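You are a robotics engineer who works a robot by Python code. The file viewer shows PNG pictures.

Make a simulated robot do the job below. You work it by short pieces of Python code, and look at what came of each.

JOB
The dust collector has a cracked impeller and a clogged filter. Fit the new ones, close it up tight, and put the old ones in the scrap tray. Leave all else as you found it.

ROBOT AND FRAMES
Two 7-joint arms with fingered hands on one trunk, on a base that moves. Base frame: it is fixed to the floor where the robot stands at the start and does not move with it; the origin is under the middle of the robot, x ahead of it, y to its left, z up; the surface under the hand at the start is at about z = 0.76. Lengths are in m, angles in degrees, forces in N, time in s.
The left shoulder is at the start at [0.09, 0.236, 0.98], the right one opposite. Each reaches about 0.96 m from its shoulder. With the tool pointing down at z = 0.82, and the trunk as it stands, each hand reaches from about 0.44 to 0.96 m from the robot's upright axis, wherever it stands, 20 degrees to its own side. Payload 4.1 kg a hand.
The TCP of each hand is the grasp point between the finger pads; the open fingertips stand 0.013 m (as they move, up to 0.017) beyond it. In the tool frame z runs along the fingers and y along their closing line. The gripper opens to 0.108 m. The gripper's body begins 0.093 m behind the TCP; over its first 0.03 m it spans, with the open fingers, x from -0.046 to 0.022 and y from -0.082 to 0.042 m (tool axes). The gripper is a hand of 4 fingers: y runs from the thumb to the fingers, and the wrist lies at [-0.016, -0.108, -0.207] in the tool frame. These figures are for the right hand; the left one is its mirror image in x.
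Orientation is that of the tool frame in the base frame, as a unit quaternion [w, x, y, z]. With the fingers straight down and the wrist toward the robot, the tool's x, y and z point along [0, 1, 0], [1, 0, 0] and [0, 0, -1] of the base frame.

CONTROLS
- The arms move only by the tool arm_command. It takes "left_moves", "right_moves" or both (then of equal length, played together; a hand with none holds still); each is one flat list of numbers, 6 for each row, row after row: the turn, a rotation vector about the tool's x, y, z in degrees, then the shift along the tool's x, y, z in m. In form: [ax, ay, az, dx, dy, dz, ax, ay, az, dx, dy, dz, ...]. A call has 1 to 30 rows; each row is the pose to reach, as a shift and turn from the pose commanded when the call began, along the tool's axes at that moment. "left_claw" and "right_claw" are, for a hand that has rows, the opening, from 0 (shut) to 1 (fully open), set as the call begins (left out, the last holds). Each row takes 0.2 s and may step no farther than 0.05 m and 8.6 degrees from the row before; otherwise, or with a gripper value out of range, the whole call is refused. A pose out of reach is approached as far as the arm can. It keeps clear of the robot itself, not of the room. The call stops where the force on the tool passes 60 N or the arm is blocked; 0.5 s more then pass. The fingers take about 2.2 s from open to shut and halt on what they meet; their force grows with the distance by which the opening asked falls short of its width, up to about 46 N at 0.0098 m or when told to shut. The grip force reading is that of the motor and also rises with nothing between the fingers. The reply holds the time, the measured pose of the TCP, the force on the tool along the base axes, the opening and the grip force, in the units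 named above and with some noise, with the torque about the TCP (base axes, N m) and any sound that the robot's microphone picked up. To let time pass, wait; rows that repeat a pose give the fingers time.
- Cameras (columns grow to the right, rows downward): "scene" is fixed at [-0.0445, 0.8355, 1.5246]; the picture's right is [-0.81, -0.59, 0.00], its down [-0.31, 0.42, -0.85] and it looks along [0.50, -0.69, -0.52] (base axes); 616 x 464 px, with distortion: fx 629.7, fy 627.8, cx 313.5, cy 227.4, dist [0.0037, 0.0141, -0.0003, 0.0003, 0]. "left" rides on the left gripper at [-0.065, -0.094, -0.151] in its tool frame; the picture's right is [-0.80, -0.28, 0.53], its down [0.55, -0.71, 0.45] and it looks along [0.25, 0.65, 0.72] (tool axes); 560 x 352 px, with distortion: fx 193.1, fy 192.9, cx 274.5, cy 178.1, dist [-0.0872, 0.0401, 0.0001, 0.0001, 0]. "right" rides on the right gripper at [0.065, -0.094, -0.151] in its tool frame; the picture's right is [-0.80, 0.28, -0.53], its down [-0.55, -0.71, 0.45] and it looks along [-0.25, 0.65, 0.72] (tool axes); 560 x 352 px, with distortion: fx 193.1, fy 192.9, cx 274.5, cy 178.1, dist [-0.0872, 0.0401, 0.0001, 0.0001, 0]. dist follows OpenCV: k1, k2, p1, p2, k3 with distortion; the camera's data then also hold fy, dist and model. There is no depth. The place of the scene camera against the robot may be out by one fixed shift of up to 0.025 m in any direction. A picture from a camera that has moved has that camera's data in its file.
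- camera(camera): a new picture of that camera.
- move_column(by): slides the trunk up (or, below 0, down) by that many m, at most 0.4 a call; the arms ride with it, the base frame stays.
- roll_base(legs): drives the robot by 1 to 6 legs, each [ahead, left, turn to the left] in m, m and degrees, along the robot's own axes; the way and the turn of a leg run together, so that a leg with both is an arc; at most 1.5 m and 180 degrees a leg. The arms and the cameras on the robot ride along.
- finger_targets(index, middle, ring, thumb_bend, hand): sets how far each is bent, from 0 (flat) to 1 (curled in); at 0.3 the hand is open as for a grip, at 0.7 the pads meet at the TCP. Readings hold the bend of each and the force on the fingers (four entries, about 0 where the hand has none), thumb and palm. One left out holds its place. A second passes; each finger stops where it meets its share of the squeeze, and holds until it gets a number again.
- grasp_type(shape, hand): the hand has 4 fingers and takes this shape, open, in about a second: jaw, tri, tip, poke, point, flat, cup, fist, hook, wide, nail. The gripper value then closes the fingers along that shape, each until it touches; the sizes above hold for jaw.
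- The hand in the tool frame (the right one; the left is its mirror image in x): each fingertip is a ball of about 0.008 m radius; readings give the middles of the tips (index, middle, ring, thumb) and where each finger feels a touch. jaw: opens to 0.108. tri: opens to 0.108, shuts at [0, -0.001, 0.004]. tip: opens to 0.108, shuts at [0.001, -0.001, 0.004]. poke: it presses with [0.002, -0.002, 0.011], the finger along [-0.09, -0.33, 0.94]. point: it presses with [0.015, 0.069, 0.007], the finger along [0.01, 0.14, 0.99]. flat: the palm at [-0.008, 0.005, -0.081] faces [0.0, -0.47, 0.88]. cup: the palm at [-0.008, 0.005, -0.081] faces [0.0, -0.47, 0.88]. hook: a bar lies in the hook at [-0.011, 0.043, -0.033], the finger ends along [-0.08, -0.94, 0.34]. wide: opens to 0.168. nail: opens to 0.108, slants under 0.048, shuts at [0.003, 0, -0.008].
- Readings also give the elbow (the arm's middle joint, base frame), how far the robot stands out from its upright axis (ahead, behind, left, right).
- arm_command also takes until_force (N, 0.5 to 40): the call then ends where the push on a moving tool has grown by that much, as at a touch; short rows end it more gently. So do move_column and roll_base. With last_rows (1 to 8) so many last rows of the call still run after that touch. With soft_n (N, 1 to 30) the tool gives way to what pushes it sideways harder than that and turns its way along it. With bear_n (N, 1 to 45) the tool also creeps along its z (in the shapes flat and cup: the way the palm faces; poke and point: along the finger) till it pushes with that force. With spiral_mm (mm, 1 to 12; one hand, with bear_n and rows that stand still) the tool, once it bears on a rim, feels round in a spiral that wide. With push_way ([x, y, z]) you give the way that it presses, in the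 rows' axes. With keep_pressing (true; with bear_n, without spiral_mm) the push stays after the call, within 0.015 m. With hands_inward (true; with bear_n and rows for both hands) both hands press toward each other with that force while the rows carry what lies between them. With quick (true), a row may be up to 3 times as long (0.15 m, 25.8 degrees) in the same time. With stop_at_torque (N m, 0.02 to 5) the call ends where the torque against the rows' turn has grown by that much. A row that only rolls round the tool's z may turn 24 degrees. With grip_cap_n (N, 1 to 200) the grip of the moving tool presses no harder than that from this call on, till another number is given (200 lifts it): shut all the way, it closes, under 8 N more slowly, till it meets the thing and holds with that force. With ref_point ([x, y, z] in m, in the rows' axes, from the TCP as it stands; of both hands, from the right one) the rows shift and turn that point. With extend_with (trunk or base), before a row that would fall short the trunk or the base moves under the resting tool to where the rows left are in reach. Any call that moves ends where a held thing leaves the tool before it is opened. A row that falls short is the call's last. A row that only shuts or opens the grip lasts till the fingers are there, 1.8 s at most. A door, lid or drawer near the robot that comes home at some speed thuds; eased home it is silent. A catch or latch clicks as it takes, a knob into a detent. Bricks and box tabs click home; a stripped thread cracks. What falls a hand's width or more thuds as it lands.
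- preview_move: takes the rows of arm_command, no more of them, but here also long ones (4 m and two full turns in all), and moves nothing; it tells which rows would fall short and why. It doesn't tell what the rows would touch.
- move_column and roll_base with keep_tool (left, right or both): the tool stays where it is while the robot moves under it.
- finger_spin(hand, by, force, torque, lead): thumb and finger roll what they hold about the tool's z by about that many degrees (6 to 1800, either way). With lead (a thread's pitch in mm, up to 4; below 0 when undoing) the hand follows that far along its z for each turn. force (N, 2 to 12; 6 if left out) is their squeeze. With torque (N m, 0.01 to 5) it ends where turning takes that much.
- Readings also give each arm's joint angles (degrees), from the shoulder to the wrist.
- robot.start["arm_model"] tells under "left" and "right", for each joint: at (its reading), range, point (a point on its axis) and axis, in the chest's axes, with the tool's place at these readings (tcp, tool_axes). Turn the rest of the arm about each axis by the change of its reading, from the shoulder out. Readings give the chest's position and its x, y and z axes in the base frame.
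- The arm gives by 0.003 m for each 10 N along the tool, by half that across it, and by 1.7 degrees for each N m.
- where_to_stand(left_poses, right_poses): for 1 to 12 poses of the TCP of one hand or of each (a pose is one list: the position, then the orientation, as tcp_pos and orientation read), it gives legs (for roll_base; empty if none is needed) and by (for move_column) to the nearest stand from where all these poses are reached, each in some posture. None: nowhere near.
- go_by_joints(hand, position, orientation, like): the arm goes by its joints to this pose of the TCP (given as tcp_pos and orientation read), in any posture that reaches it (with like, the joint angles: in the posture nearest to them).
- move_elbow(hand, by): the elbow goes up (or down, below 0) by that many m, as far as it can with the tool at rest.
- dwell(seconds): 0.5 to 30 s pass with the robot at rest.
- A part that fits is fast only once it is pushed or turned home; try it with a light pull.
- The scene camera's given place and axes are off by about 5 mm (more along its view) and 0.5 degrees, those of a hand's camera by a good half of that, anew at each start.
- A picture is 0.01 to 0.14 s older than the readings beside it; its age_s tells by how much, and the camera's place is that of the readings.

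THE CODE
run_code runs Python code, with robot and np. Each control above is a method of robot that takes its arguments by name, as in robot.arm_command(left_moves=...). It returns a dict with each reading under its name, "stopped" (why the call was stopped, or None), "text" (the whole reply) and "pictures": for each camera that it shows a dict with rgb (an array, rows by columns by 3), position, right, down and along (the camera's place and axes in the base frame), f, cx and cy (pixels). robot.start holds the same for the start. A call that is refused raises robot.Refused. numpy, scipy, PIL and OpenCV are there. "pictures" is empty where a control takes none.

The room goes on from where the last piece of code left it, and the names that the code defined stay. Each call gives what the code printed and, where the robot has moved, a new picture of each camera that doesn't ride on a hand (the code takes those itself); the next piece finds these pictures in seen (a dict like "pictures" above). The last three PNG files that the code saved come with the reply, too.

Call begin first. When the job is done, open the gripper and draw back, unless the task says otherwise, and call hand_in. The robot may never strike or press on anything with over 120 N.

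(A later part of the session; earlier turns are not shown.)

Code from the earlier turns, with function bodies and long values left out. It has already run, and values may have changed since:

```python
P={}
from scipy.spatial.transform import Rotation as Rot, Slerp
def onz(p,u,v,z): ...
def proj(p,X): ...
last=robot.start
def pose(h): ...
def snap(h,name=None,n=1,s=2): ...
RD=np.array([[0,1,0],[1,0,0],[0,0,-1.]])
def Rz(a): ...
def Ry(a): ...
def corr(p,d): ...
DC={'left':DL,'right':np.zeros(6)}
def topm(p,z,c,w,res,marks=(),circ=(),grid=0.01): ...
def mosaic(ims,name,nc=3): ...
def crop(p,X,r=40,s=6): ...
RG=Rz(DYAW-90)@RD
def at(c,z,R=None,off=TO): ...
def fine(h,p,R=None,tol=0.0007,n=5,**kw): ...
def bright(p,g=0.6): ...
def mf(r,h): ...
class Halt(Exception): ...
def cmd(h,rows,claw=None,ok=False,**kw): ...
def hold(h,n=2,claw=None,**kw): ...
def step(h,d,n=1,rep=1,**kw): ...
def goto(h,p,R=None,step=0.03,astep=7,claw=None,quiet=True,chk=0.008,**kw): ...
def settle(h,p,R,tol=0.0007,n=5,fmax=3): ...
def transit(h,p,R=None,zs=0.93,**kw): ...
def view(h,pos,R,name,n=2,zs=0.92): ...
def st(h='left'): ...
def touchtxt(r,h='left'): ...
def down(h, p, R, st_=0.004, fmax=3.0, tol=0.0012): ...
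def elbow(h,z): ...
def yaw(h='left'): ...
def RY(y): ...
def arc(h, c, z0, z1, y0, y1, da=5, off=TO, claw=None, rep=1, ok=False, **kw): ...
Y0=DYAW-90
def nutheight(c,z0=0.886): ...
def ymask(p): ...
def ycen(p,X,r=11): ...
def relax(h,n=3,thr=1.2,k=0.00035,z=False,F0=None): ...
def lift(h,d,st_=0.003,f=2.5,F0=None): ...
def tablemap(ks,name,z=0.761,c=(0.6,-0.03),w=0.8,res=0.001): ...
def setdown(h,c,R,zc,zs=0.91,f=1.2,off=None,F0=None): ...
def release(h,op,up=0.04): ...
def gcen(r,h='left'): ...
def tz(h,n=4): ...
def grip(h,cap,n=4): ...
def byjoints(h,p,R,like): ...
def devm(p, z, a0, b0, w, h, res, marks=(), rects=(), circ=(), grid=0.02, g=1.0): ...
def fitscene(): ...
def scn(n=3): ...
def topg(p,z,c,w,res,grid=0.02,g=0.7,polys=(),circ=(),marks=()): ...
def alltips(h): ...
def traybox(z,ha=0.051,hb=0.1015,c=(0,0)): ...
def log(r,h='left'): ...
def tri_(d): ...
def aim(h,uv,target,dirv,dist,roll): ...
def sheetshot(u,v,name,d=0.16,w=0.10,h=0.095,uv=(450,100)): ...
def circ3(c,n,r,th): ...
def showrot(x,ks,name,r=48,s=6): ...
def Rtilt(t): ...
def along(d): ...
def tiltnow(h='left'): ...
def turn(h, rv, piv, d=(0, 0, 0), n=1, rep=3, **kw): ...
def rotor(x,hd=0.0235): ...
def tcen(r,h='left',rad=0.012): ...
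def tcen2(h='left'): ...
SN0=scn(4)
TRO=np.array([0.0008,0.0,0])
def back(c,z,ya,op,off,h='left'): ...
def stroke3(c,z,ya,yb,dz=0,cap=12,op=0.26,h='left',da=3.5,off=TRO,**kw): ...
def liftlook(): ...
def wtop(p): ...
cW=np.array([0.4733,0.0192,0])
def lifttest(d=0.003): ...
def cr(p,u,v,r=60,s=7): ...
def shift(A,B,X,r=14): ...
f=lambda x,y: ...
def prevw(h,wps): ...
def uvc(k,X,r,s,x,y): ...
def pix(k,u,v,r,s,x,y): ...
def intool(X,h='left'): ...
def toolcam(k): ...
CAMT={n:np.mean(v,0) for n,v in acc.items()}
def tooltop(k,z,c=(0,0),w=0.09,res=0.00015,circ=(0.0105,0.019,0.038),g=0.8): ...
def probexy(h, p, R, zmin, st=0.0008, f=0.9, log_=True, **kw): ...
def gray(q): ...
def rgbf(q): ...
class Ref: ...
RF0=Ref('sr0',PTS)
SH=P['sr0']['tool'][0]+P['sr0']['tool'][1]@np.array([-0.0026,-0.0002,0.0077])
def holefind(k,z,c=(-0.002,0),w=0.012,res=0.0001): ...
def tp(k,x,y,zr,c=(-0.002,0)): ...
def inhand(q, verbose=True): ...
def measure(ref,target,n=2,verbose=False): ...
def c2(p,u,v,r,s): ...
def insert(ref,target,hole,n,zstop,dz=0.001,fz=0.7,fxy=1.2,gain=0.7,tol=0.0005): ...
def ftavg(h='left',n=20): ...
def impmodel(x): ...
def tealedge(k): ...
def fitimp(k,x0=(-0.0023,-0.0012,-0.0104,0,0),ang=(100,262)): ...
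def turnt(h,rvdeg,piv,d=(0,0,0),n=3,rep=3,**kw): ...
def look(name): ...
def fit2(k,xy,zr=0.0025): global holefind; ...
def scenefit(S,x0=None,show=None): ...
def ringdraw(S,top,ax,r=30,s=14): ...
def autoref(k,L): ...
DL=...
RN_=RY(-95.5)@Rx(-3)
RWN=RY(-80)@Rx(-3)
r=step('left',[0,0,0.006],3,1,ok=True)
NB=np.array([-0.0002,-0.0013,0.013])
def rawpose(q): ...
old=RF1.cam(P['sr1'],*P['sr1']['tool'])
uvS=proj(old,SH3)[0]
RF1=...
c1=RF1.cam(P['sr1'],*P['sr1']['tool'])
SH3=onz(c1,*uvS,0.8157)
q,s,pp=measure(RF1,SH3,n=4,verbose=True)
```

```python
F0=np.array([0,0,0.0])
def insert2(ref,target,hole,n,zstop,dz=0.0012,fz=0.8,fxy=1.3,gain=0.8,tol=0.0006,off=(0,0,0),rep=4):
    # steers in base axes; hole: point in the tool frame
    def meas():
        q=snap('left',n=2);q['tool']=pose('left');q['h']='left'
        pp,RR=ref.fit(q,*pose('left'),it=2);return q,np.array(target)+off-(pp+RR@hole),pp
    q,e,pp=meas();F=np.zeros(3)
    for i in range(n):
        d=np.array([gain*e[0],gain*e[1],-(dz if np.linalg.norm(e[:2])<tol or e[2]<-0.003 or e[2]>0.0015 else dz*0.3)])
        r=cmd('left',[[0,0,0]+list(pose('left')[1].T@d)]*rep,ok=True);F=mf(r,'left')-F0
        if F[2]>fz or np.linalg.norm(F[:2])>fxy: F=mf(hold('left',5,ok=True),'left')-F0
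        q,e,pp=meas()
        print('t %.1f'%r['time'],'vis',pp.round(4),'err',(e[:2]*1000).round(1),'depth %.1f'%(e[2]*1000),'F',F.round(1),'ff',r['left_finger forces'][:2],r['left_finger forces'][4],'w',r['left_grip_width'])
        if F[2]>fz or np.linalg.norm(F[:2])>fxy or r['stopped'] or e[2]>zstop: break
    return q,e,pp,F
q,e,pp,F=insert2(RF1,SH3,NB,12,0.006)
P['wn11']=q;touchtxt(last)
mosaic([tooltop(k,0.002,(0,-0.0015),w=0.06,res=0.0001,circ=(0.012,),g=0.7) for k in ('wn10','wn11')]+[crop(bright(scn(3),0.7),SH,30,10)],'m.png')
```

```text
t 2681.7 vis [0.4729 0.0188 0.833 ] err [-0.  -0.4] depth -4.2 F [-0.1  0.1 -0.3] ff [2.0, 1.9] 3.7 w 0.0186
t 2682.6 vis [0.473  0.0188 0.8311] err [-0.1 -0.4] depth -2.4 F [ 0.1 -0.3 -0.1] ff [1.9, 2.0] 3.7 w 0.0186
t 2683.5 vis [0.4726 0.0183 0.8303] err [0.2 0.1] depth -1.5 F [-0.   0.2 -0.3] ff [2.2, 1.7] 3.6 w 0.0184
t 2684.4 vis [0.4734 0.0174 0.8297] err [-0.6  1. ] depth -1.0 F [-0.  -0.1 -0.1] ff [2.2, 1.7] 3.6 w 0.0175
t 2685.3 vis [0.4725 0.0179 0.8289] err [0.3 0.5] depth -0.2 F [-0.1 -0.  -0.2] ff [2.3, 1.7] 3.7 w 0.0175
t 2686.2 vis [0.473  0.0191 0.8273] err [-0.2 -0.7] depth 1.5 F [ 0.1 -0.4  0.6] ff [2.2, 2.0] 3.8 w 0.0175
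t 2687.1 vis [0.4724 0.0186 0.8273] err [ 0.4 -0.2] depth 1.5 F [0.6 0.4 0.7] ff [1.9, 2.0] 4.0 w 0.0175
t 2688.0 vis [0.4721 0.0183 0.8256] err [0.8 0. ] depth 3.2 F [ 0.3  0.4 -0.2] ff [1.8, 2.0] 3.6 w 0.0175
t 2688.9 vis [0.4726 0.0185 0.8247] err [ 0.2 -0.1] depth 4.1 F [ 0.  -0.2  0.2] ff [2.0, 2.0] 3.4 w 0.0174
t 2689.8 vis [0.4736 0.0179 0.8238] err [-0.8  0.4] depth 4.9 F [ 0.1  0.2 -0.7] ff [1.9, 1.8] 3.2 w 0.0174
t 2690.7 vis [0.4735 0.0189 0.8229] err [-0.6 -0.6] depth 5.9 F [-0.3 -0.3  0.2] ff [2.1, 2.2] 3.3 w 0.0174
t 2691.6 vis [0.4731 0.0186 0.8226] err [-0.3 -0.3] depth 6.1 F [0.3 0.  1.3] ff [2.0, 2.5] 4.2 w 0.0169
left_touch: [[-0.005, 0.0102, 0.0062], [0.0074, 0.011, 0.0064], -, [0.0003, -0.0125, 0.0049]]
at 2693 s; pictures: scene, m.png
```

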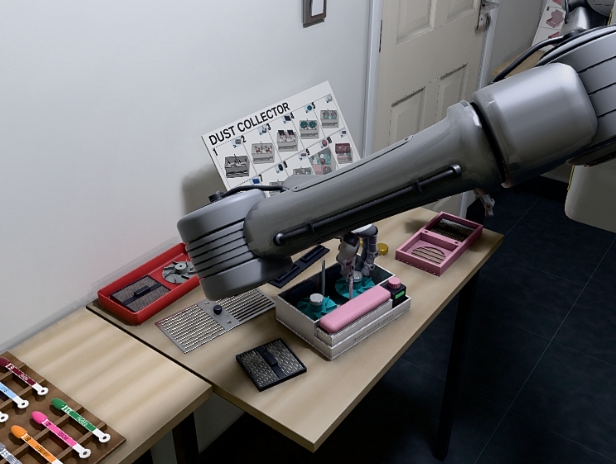

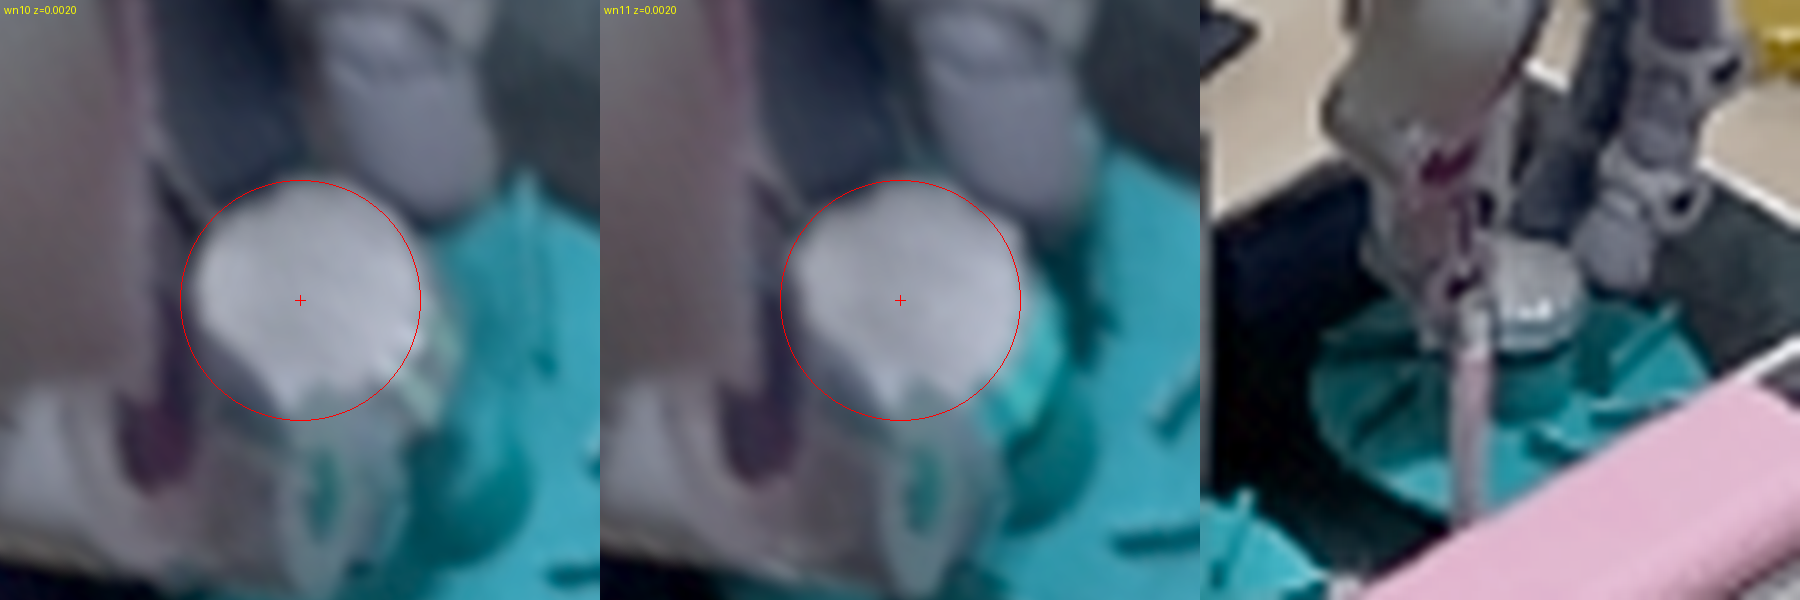

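```python
ax=pose('left')[1].T@np.array([0,0,-1.])
r=turnt('left',ax*50,[-0.0002,-0.0007,0.002],d=ax*0.0004,n=14,rep=3,ok=True);log(r);touchtxt(r);print(r['left_joint angles'])
q=snap('left','wn12',n=2)
r=hold('left',3,0.26,ok=True,grip_cap_n=12);log(r)
p0=pose('left')[0]
for i in range(3):
    r=goto('left',p0+[0,0,0.02],step=0.005,ok=True)
    if not r['stopped']: break
goto('left',[p0[0],p0[1],0.90],step=0.02)
goto('left',at(cW,0.90,RG,TRO),RG);elbow('left',1.18)
S=scn(5);P['SN2']=S;S['h']='scene';print(wtop(SN0)[0],wtop(P['SW5'])[0],wtop(S)[0])
X=np.array([cW[0],cW[1],0.81])
mosaic([crop(SN0,X,32,9),crop(P['SW5'],X,32,9),crop(S,X,32,9)],'m.png')
```

```text
yaw -145.6 tcp [0.4739 0.0191 0.8209] mid [0.4734 0.0232 0.817 ] mid_t [-3.6 -2.1  3.8] w 0.0168 ff [1.9, 2.8, 0.1] 4.6 F [1.4 0.8 1.7] T [0.0, 0.02, 0.03]
left_touch: [[-0.0054, 0.0096, 0.0044], [0.0045, 0.0113, 0.0042], -, [0.0012, -0.0131, 0.0035]]
[62.1, 31.7, -82.7, 92.9, 108.9, -64.8, -84.9]
yaw -146.0 tcp [0.4743 0.019  0.8211] mid [0.4726 0.0224 0.8173] mid_t [-3.8 -0.7  3.8] w 0.0273 ff [0.0, 0.0, 0.1] 0.0 F [0.3 0.1 0.6] T [-0.02, -0.02, -0.02]
elbow [0.3913, 0.4355, 1.1829] [57.9, 45.2, -78.3, 118.2, 78.7, -47.1, -23.9]
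271.84156637327106 270.68751123090743 270.6773792613636
at 2703 s; pictures: scene, wn12.png, m.png
```

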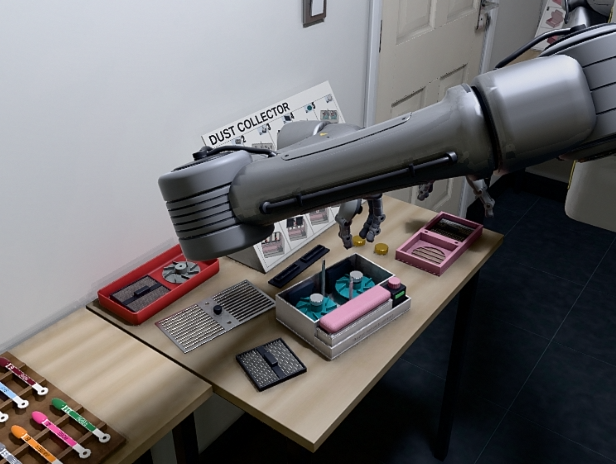

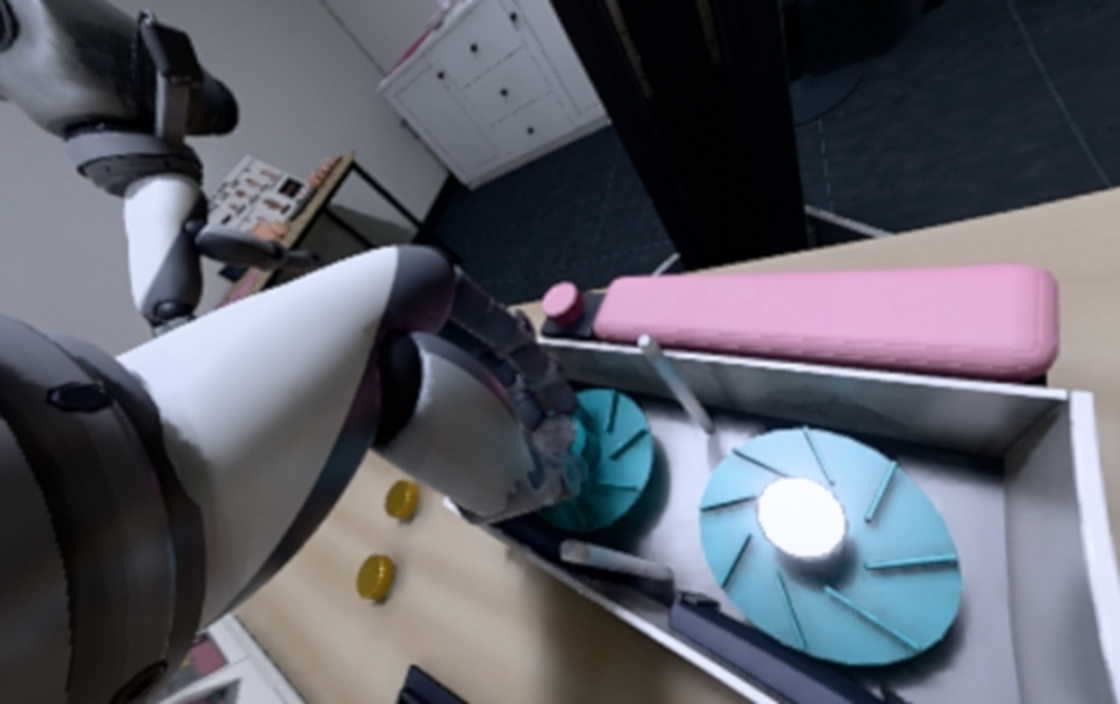

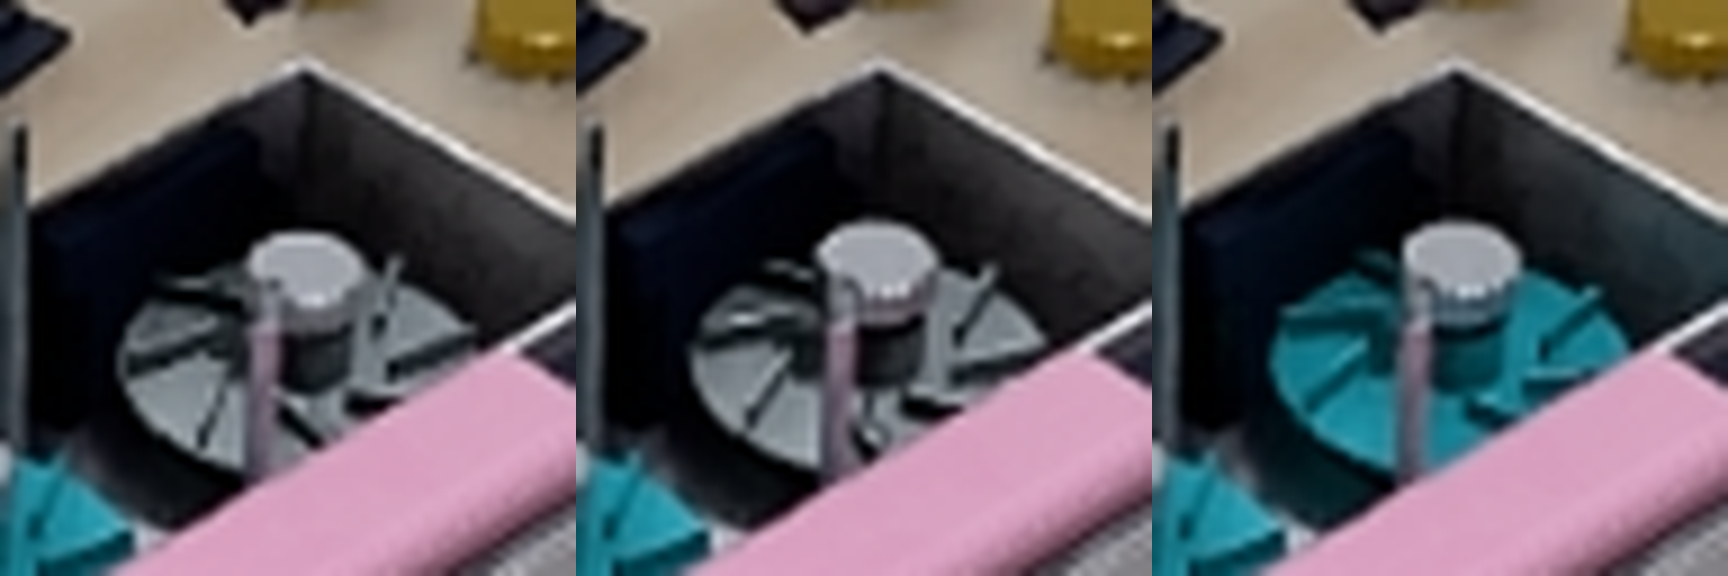

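```python
def tzs(n=4,h='left'):
    v=[last[h+'_torque'][2]]+[hold(h,1,ok=True)[h+'_torque'][2] for i in range(n-1)];return float(np.mean(v))
def screw3(c,z,ya,yb,dz=-0.0002,cap=12,op=0.26,h='left',da=4,off=TRO,thr=0.05,nseg=2):
    back(c,z,ya,op,off)
    r=grip(h,cap,5);w0=r[h+'_grip_width']
    t=r.get(h+'_touch')
    if t is None or any(t[i] is None for i in (0,1,3)): log(r);touchtxt(r);raise Halt('not three touches')
    g=(tcen(r)+tcen(hold(h,1)))/2;g[0]=(g[0]+off[0])/2
    ys=np.linspace(ya,yb,nseg+1);out=[];done=0
    for i in range(nseg):
        r=arc(h,c,z+dz*i/nseg,z+dz*(i+1)/nseg,ys[i],ys[i+1],da=da,off=g,rep=3);F=mf(r,h);T=tzs(3);done+=abs(ys[i+1]-ys[i])
        if T>thr: T=(T*3+tzs(7)*7)/10
        out.append('F %s Tz %.3f'%(F.round(1),T))
        if abs(r[h+'_grip_width']-w0)>0.005 or np.linalg.norm(F[:2])>3.5: log(r);print(out);raise Halt('odd grip')
        if T>thr: break
    p,R=pose(h);print('g',(g*1000).round(1),'tz',[round(x[2]*1000,1) for x in (t[0],t[1],t[3])],'c',(p+R@g).round(4),'w',w0,r[h+'_grip_width'],out,'ff',r[h+'_finger forces'][:2],r[h+'_finger forces'][4])
    return T,done,g
cW=np.array([0.4728,0.0186,0]);zW=0.8172;onW=50
fine('left',at(cW,0.838,RG,TRO),RG)
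down('left',at(cW,zW,RG,TRO),RG)
for i in range(4):
    T,d,g=screw3(cW,zW,Y0+48,Y0-48);zW-=0.0002;onW+=d
    if T>0.05: break
print(onW,zW)
if T<=0.05:
    S=liftlook();P['SN3']=S;S['h']='scene';print(wtop(SN0)[0],wtop(P['SN2'])[0],wtop(S)[0])
    mosaic([crop(SN0,X,32,9),crop(P['SN2'],X,32,9),crop(S,X,32,9)],'m.png')
```

```text
left at [0.4718 0.0187 0.8372] err mm [-0.2 -0.1 -0.8] F [-0.1, 0.0, 0.2] elbow [0.3822, 0.4259, 1.1498]
g [-0.   1.1  0. ] tz [3.0, 4.8, 2.6] c [0.4727 0.0173 0.8171] w 0.0161 0.0157 ['F [-0.2  0.1  0. ] Tz 0.017', 'F [-0.8  0.4 -0. ] Tz 0.013'] ff [4.4, 4.9] 7.7
g [1.3 0.5 0. ] tz [3.5, 3.7, 3.4] c [0.4735 0.0176 0.8171] w 0.0159 0.0158 ['F [-0.1  0.2 -0.2] Tz 0.030', 'F [-0.   0.6  0. ] Tz 0.007'] ff [4.1, 5.2] 7.2
g [0.3 0.9 0. ] tz [4.7, 3.9, 2.1] c [0.4741 0.0181 0.8145] w 0.0183 0.0177 ['F [0.1 0.2 0.2] Tz 0.010', 'F [-0.1  0.4 -0.1] Tz 0.017'] ff [4.3, 4.4] 6.8
g [1.4 2.2 0. ] tz [3.9, 3.9, 2.6] c [0.475  0.0177 0.8168] w 0.0165 0.0164 ['F [-0.3 -0.2  0.2] Tz 0.000', 'F [-0.6 -0.1  0.2] Tz -0.017'] ff [5.5, 6.5] 9.5
434.0 0.8164000000000001
elbow [0.3959, 0.4333, 1.1898] [59.0, 45.3, -79.5, 118.4, 79.1, -46.4, -24.0]
271.84156637327106 270.6773792613636 270.8778059377263
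at 2803 s; pictures: scene, m.png
```

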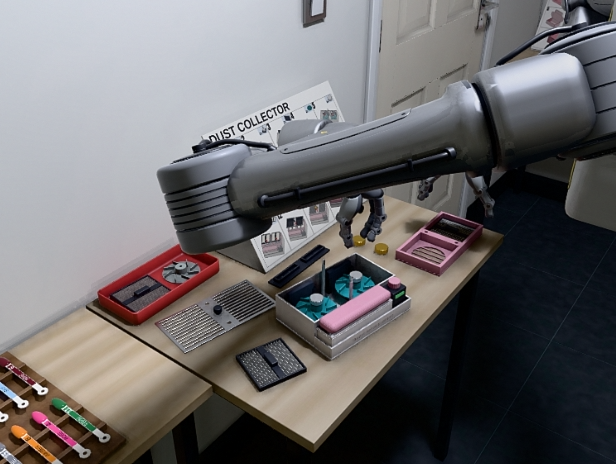

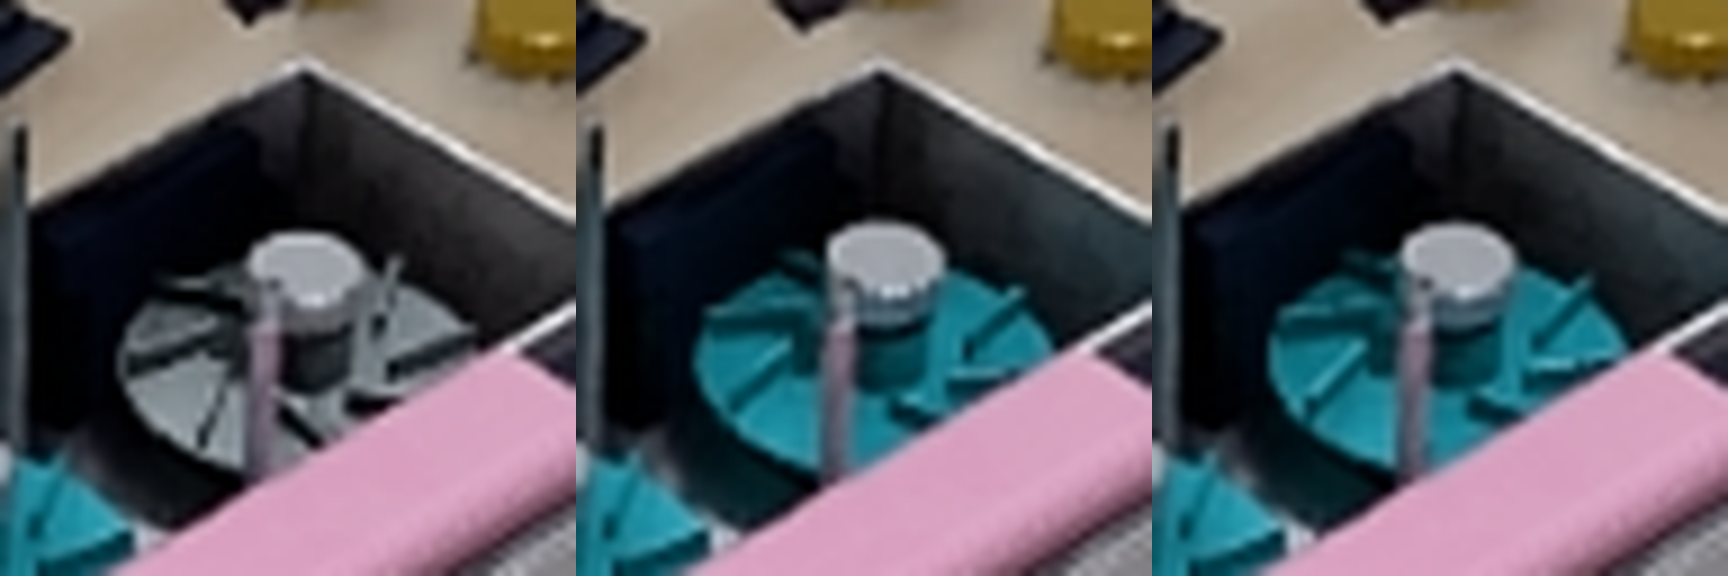

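```python
fine('left',at(cW,0.838,RG,TRO),RG)
down('left',at(cW,zW,RG,TRO),RG)
for i in range(5):
    T,d,g=screw3(cW,zW,Y0+48,Y0-48);zW-=0.0002;onW+=d
    if T>0.05: break
print(onW,zW)
if T<=0.05:
    S=liftlook();P['SN4']=S;S['h']='scene';print(wtop(SN0)[0],wtop(P['SN3'])[0],wtop(S)[0])
    mosaic([crop(SN0,X,32,9),crop(P['SN3'],X,32,9),crop(S,X,32,9)],'m.png')
```

```text
left at [0.4728 0.0202 0.8384] err mm [0.8 1.4 0.4] F [0.6, -1.0, 0.2] elbow [0.3854, 0.4227, 1.1521]
g [ 2.2 -0.2  0. ] tz [4.2, 4.4, 1.9] c [0.4743 0.0195 0.8168] w 0.0166 0.0172 ['F [-0.  -0.6 -0.2] Tz 0.007', 'F [ 0.1 -0.2 -0.2] Tz 0.003'] ff [3.2, 5.5] 6.7
g [1.8 1.  0. ] tz [4.6, 3.5, 1.5] c [0.4742 0.0181 0.8151] w 0.0186 0.0175 ['F [-0.4  0.4  0.3] Tz 0.040', 'F [-0.7  0.4  0.1] Tz 0.007'] ff [4.8, 8.6] 9.9
g [1.2 0.5 0. ] tz [3.4, 3.8, 2.5] c [0.4748 0.0203 0.8167] w 0.0169 0.0171 ['F [-0.2 -0.6  0.2] Tz 0.043', 'F [-0.1 -0.2  0. ] Tz 0.010'] ff [3.8, 4.9] 6.7
g [1.9 0.2 0. ] tz [3.0, 3.6, 3.1] c [0.4755 0.0177 0.8169] w 0.0167 0.0162 ['F [-0.6  0.6  0.6] Tz 0.020', 'F [-0.4  0.  -0. ] Tz 0.017'] ff [3.2, 5.5] 6.7
g [1.4 1.  0. ] tz [2.7, 2.8, 2.4] c [0.4758 0.0172 0.8164] w 0.0172 0.0167 ['F [-0.7  0.   0.2] Tz -0.003', 'F [-0.8 -0.  -0. ] Tz 0.010'] ff [5.9, 6.7] 8.8
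914.0 0.8154000000000002
elbow [0.3873, 0.4375, 1.1768] [56.9, 45.4, -77.6, 119.2, 77.5, -47.6, -23.3]
271.84156637327106 270.8778059377263 271.36454545454546
at 2945 s; pictures: scene, m.png
```

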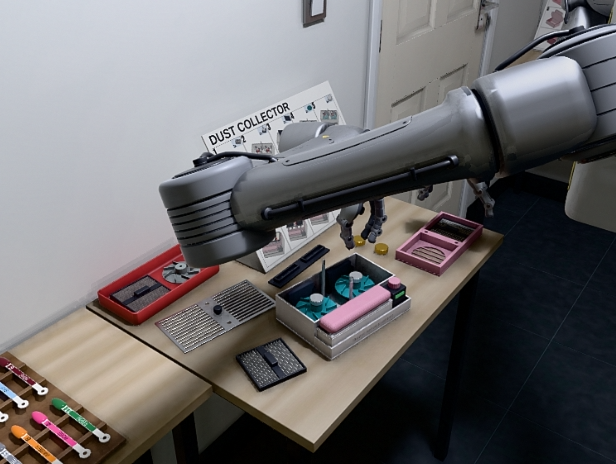

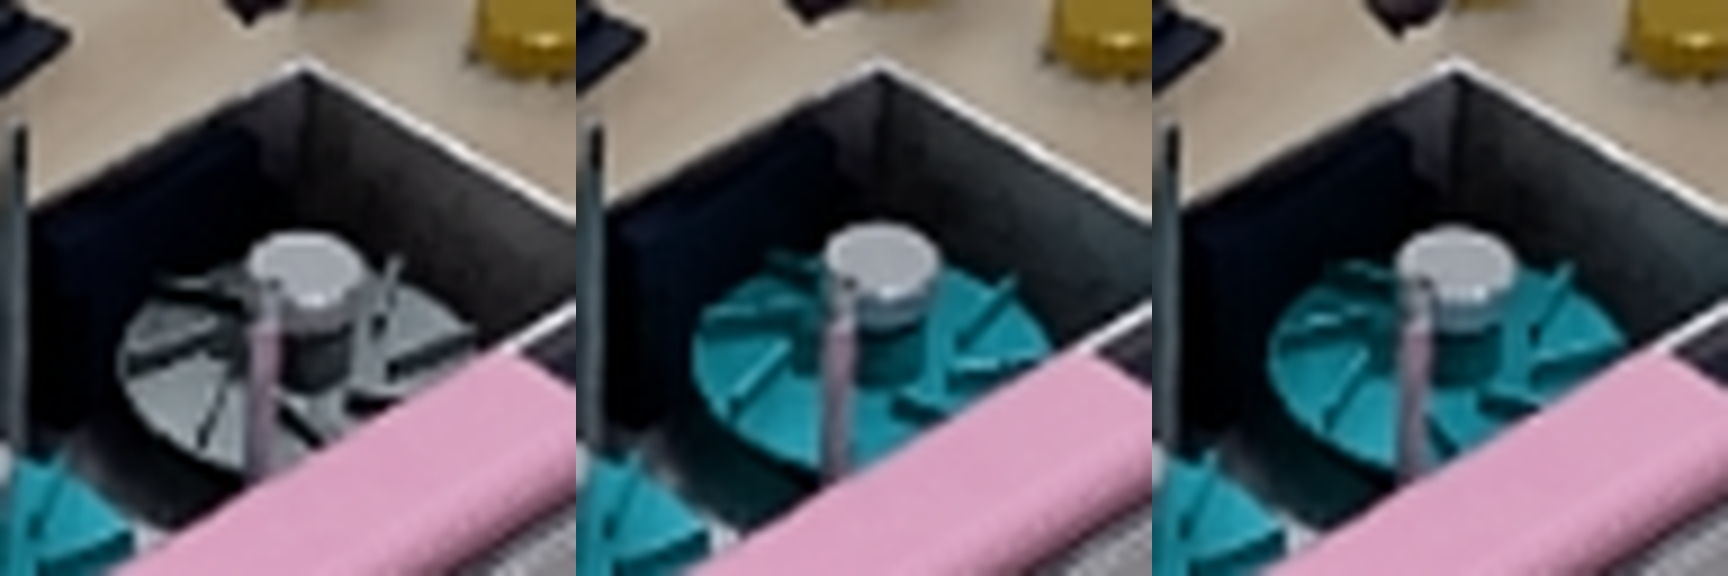

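```python
cW=np.array([0.4723,0.0187,0])
fine('left',at(cW,0.838,RG,TRO),RG)
down('left',at(cW,zW,RG,TRO),RG)
for i in range(7):
    T,d,g=screw3(cW,zW,Y0+48,Y0-48,nseg=3,thr=0.048,dz=-0.0002);zW=max(zW-0.0002,0.8146);onW+=d
    if T>0.048: break
print(onW,zW,T,yaw())
```

```text
left at [0.4718 0.0183 0.838 ] err mm [ 0.3 -0.6  0. ] F [-0.3, 1.0, 0.1] elbow [0.377, 0.4282, 1.1469]
g [1.1 0.6 0. ] tz [4.2, 3.7, 2.0] c [0.473  0.0196 0.8154] w 0.0149 0.0151 ['F [ 0.4 -0.3  0.1] Tz -0.017', 'F [-0.5 -0.9  0.4] Tz 0.020', 'F [-0.3 -0.2 -0.1] Tz 0.037'] ff [4.2, 6.5] 7.7
g [1.9 1.7 0. ] tz [3.8, 3.7, 3.2] c [0.4743 0.0182 0.8151] w 0.0163 0.0165 ['F [ 0.2 -0.  -0.3] Tz 0.017', 'F [-0.3 -0.2  0.2] Tz 0.003', 'F [ 0.1  0.5 -0.4] Tz 0.027'] ff [4.0, 6.8] 9.8
g [ 1.6 -0.3  0. ] tz [2.3, 3.5, 2.6] c [0.4724 0.0198 0.8141] w 0.0173 0.0181 ['F [-0.3 -0.5 -0.3] Tz 0.023', 'F [-0.4  1.8  1.6] Tz 0.109'] ff [1.4, 9.4] 11.8
1170.0 0.8148000000000003 0.10900000000000001 -118.60015244912968
at 3017 s; pictures: scene
```

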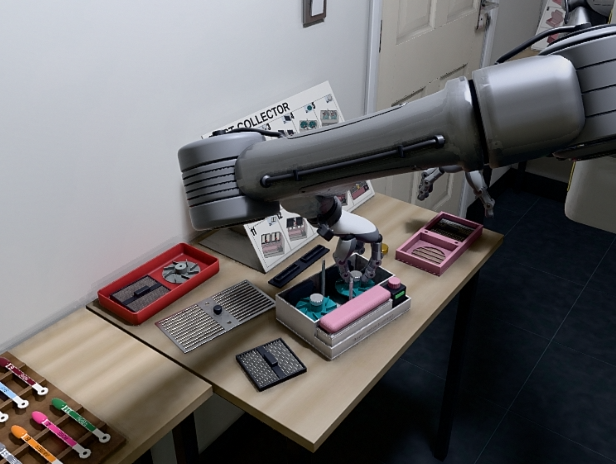

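```python
touchtxt(last);print(tzs(8))
q=snap('left','wn13',n=2)
hold('left',2,0.26,ok=True)
S=liftlook();P['SN5']=S;S['h']='scene';print(wtop(SN0)[0],wtop(P['SN4'])[0],wtop(S)[0])
p=view('left',[0.535,0.065,0.885],Rz(-75)@Ry(-3)@RD,'q4',n=4,zs=0.9)
p=view('left',[0.555,0.03,0.875],Rz(-40)@Ry(12)@RD,'q5',n=4,zs=0.885)
def regpair(a,b):
    R_=autoref(a,DL);pp,RR=R_.fit(P[b],*P[b]['tool'],verbose=True)
    return R_.cam(P[a],*P[a]['tool']),R_.cam(P[b],pp,RR)
c0=np.array([0.4722,0.019,0])
prs=[regpair('i4','q4'),regpair('i3','q5')]
ims=[topm(bright(c[j],0.8),0.8155,c0,0.10,0.0002,marks=[c0],circ=[(c0,0.012)]) for j in (0,1) for c in prs]
mosaic([ims[0],ims[1],crop(SN0,X,31,8),ims[2],ims[3],crop(S,X,31,8)],'m.png')
```

```text
left_touch: [[-0.003, 0.0078, 0.0047], [0.0074, 0.0101, 0.0044], -, [0.0017, -0.0119, 0.0007]]
0.09625
elbow [0.3874, 0.4375, 1.1779] [57.3, 45.2, -77.6, 118.5, 78.8, -47.5, -24.1]
271.84156637327106 271.36454545454546 271.68152866242036
  n 10 of 11 res px [0.14 0.06 0.07 0.22 0.3  0.18 0.04 0.43 0.25 0.09] ncc [0.99, 0.99, 0.97, 0.99, 0.99, 0.98, 0.99, None, 0.95, 0.95, 0.99] dp [-0.7 -0.4 -0.2] dr [-0.01  0.01 -0.4 ]
  n 11 of 11 res px [0.15 0.16 0.08 0.39 0.03 0.07 0.17 0.08 0.7  0.35 0.43] ncc [1.0, 0.99, 0.99, 0.99, 0.98, 0.97, 0.98, 0.98, 0.95, 0.96, 0.96] dp [-1.7 -0.  -0.9] dr [ 0.28  0.01 -0.21]
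at 3034 s; pictures: scene, q4.png, q5.png, m.png
```

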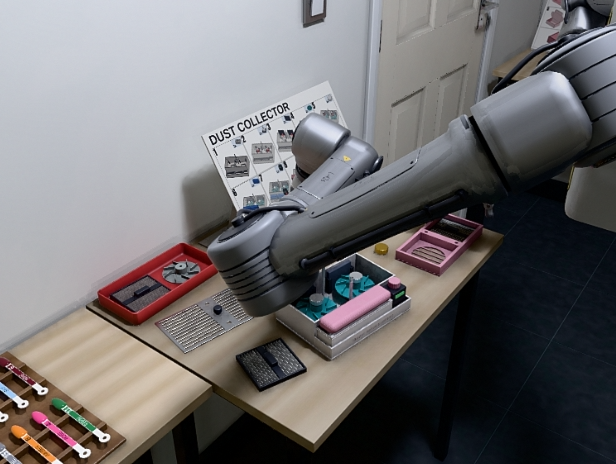

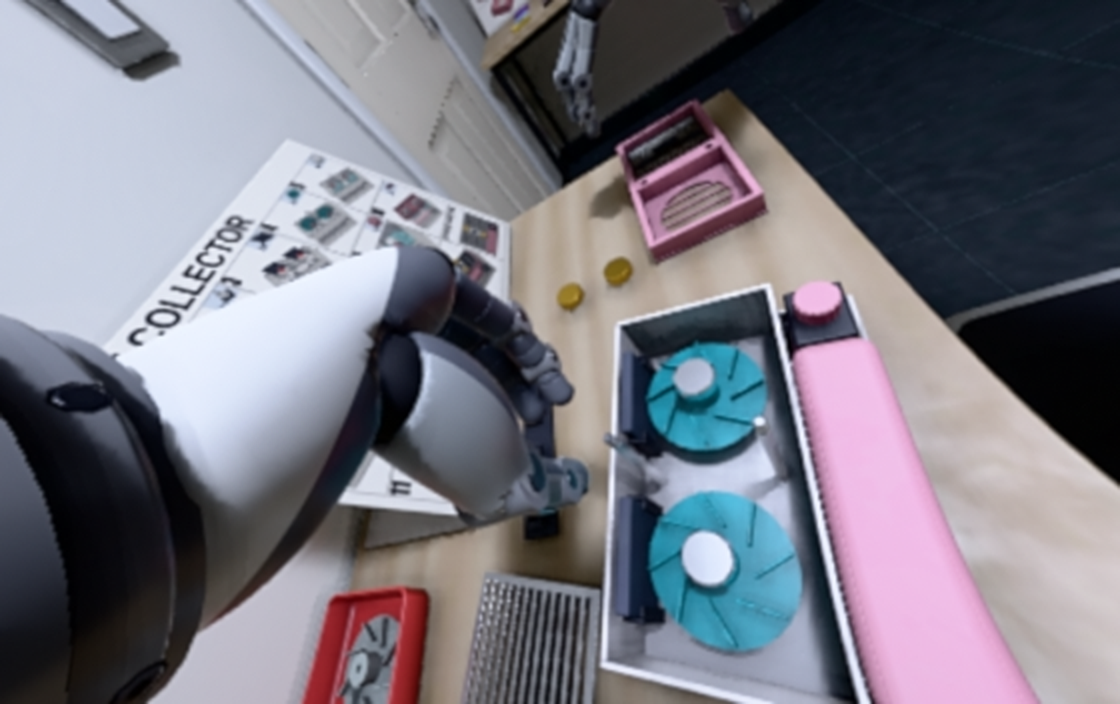

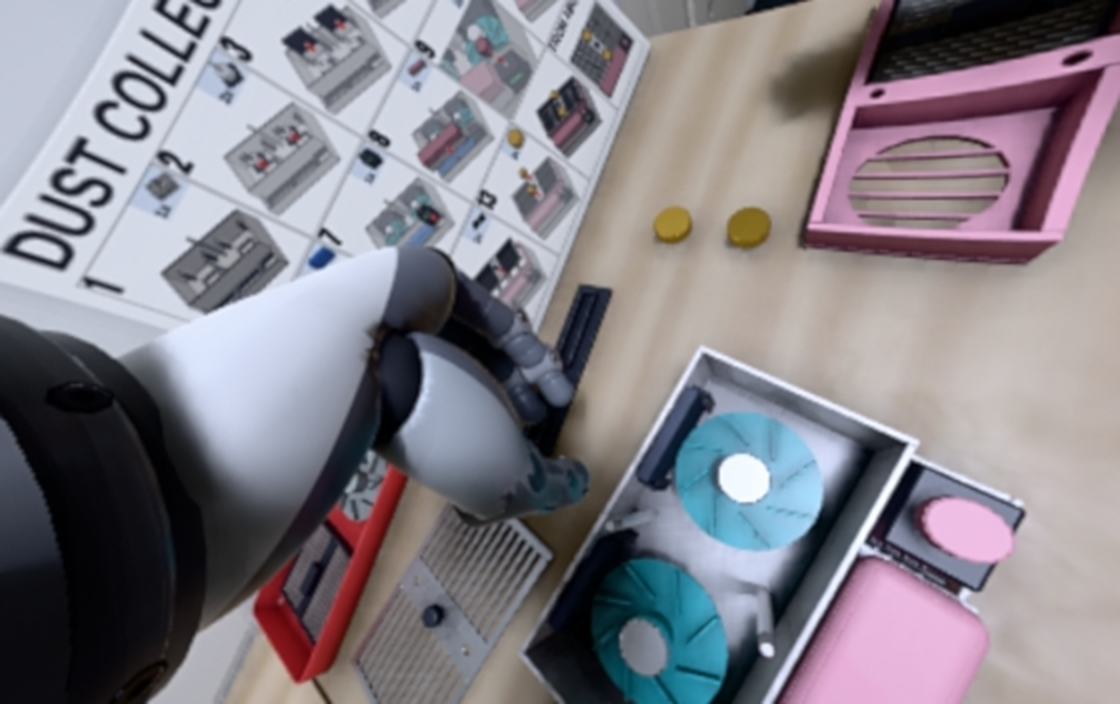

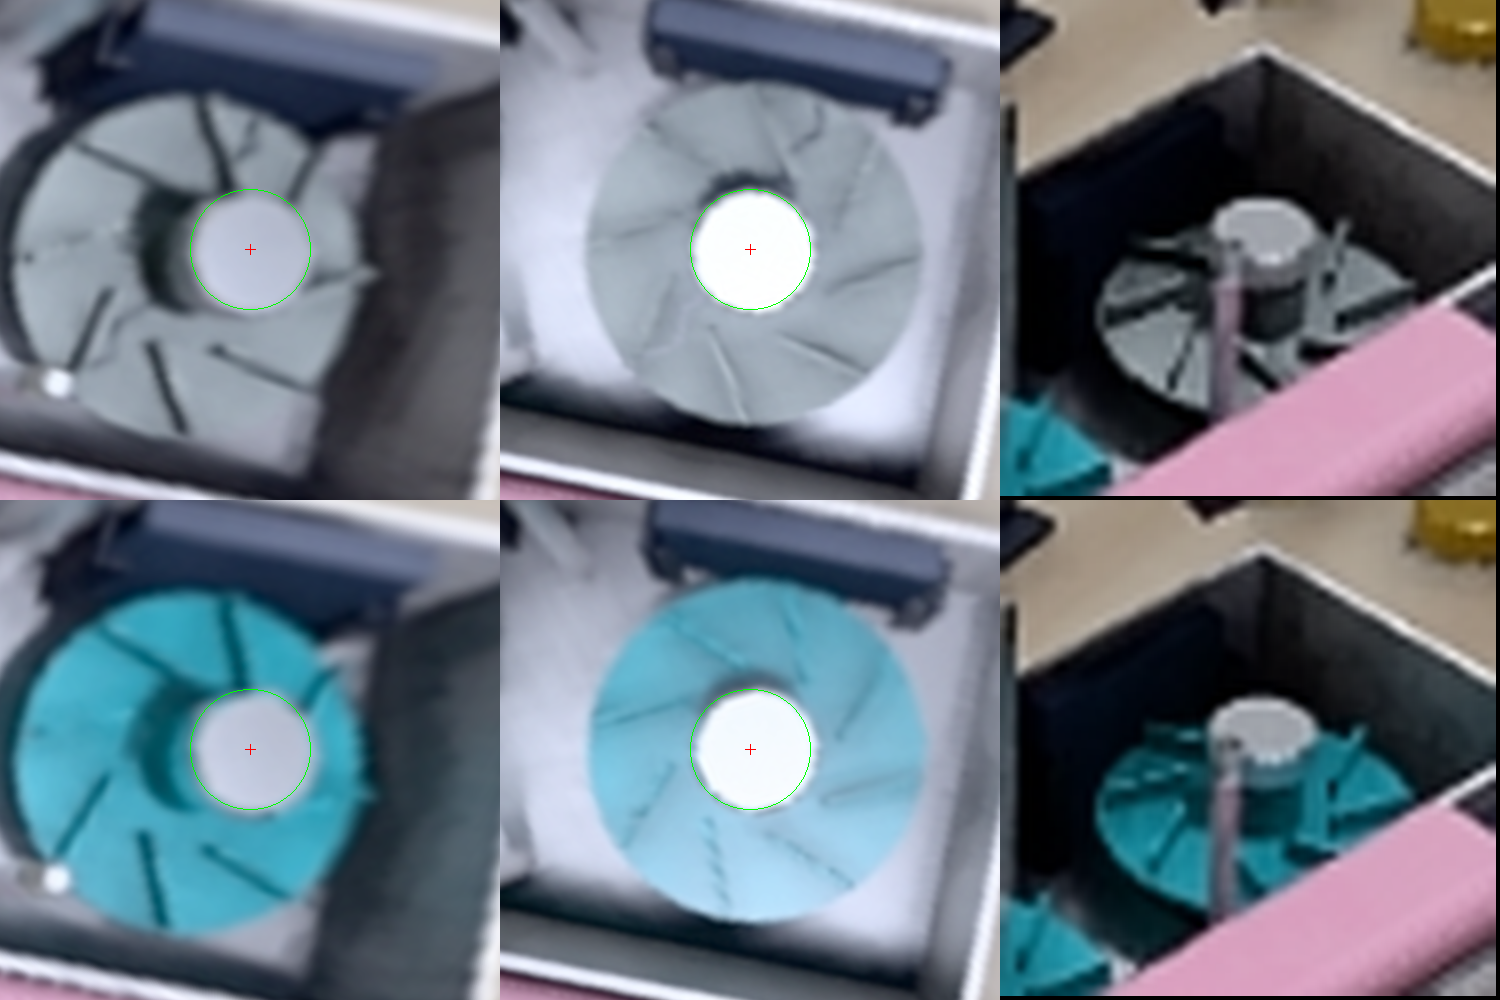

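```python
transit('left',at(cW,0.90,RG,TRO),RG,zs=0.90);elbow('left',1.18)
cW=np.array([0.4724,0.0187,0]);zW=0.8152;ya=Y0+12
fine('left',at(cW,0.838,RY(ya),TRO),RY(ya))
down('left',at(cW,zW,RY(ya),TRO),RY(ya))
settle('left',at(cW,zW,RY(ya),TRO),RY(ya))
r=grip('left',14,5);log(r);touchtxt(r)
g=(tcen(r)+tcen(hold('left',1)))/2;g[0]=(g[0]+TRO[0])/2;g[2]=0.004;print(g,relax('left',2,thr=0.8))
T0=tzs(8);print('T0',T0)
def snug(g,Tmax,maxdeg=40,st=4,h='left',Fm=3.0):
    tot=0;w0=last[h+'_grip_width']
    while tot<maxdeg:
        r=turnt(h,[0,0,st],g,n=2,rep=3,ok=True);tot+=st;F=mf(r,h);T=tzs(6 if tot>st else 4,h)
        print(tot,'yaw %.1f'%yaw(h),'Tz %.3f'%T,'F',F.round(1),'ff',r[h+'_finger forces'][:2],r[h+'_finger forces'][4],'w',r[h+'_grip_width'],r['stopped'] or '')
        if T>Tmax or r['stopped'] or abs(r[h+'_grip_width']-w0)>0.004 or np.linalg.norm(F[:2])>Fm: break
        if np.linalg.norm(F[:2])>1.2: relax(h,1,thr=0.8)
    return T,tot
T,tot=snug(g,0.115)
touchtxt(last)
```

```text
elbow [0.3824, 0.4386, 1.1659] [54.8, 44.7, -74.4, 118.5, 77.9, -50.6, -24.8]
left at [0.4713 0.0188 0.8375] err mm [-0.3  0.1 -0.5] F [0.2, 0.8, -0.2] elbow [0.3506, 0.4339, 1.1117]
yaw -90.6 tcp [0.4717 0.0188 0.8153] mid [0.4675 0.0208 0.8121] mid_t [-4.2 -1.9  3.2] w 0.0168 ff [5.1, 7.1, 0.0] 10.3 F [ 0.3 -0.  -0.2] T [-0.01, 0.02, -0.02]
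left_touch: [[-0.0058, 0.0092, 0.0021], [0.0063, 0.0124, 0.0037], -, [0.0013, -0.011, 0.002]]
[0.0017 0.0013 0.004 ] [ 0.48 -0.17  0.13]
T0 -0.01125
4 yaw -94.5 Tz 0.038 F [0.2 0.1 0.1] ff [5.7, 8.8] 12.1 w 0.0173 
8 yaw -98.7 Tz 0.077 F [-0.6 -1.  -0.1] ff [5.1, 9.1] 12.0 w 0.0173 
12 yaw -102.4 Tz 0.042 F [-0.5 -0.7  1. ] ff [4.6, 8.3] 12.4 w 0.0182 
16 yaw -106.6 Tz 0.063 F [-0.4  0.3  0.1] ff [3.9, 7.7] 12.0 w 0.017 
20 yaw -110.5 Tz 0.087 F [-1.  -0.1 -0. ] ff [4.0, 7.7] 11.8 w 0.0174 
24 yaw -114.5 Tz 0.068 F [-0.7 -0.7  0.1] ff [2.6, 10.0] 11.4 w 0.0181 
28 yaw -118.5 Tz 0.083 F [-0.6  1.   0.1] ff [2.1, 10.8] 11.8 w 0.0171 
32 yaw -122.3 Tz 0.102 F [-0.3  0.6 -0.1] ff [2.0, 11.7] 12.9 w 0.0184 
36 yaw -126.5 Tz 0.118 F [-1.2  0.5  0. ] ff [1.7, 11.7] 12.5 w 0.0176 
left_touch: [[-0.0035, 0.0078, 0.0035], [0.0081, 0.0118, 0.0023], -, [0.0026, -0.0116, 0.0007]]
at 3098 s; pictures: scene
```

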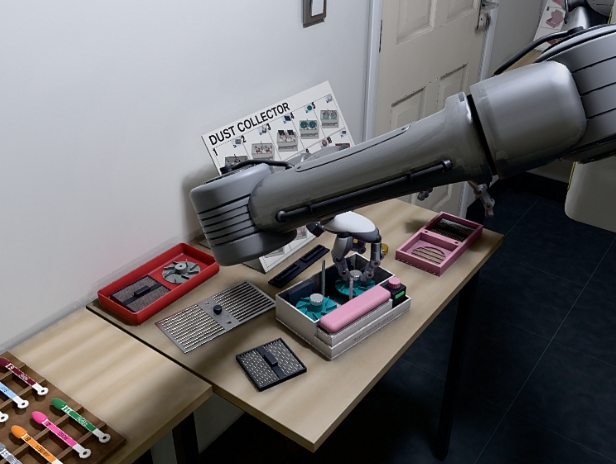

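```python
qa=snap('left',n=2)
hold('left',2,0.26,ok=True)
back(cW,zW,ya,0.26,TRO)
r=grip('left',16,5);log(r);touchtxt(r)
g=(tcen(r)+tcen(hold('left',1)))/2;g[0]=(g[0]+TRO[0])/2;g[2]=0.004;print(g,relax('left',2,thr=0.8))
T,tot=snug(g,0.115,maxdeg=36)
touchtxt(last)
hold('left',2,0.26,ok=True)
S=liftlook();P['SN6']=S;S['h']='scene';print(wtop(SN0)[0],wtop(P['SN5'])[0],wtop(S)[0])
mosaic([crop(SN0,X,32,9),crop(P['SN5'],X,32,9),crop(S,X,32,9)],'m.png')
```

```text
yaw -90.3 tcp [0.4712 0.0196 0.8147] mid [0.4661 0.023  0.811 ] mid_t [-5.1 -3.4  3.6] w 0.0183 ff [3.0, 5.1, 0.0] 8.5 F [0.3 0.6 0.1] T [0.03, -0.02, -0.05]
left_touch: [[-0.0064, 0.0094, 0.001], [0.0068, 0.0118, 0.0034], -, [-0.0001, -0.0119, 0.003]]
[0.0014 0.0003 0.004 ] [-0.27  0.7  -0.11]
4 yaw -94.6 Tz -0.018 F [0.1 0.2 0.2] ff [3.0, 5.5] 7.9 w 0.0182 
8 yaw -98.5 Tz 0.025 F [-0.   0.4 -0.5] ff [3.5, 6.3] 7.8 w 0.018 
12 yaw -102.3 Tz 0.088 F [ 0.  -0.2 -0. ] ff [4.7, 11.3] 13.4 w 0.0182 
16 yaw -106.3 Tz 0.022 F [-0.4 -0.4 -0.2] ff [3.3, 8.6] 12.0 w 0.0178 
20 yaw -110.5 Tz 0.055 F [-0.4  0.2  0.2] ff [4.1, 8.8] 13.0 w 0.0177 
24 yaw -114.2 Tz 0.053 F [-0.5 -0.4 -0.3] ff [2.8, 10.5] 12.3 w 0.0175 
28 yaw -118.2 Tz 0.107 F [-0.7  0.8 -0.3] ff [3.3, 10.5] 13.4 w 0.0181 
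32 yaw -122.5 Tz 0.092 F [-0.2  1.  -0.2] ff [2.8, 12.1] 14.1 w 0.0179 
36 yaw -126.1 Tz 0.108 F [-0.1  1.  -0.1] ff [1.8, 12.7] 14.4 w 0.0181 
left_touch: [[-0.0028, 0.0077, 0.0028], [0.0085, 0.0121, 0.0024], -, [0.0022, -0.011, 0.0014]]
elbow [0.391, 0.4361, 1.1875] [58.5, 45.6, -78.7, 118.9, 78.8, -46.7, -23.8]
271.84156637327106 271.68152866242036 271.5562130177515
at 3166 s; pictures: scene, m.png
```

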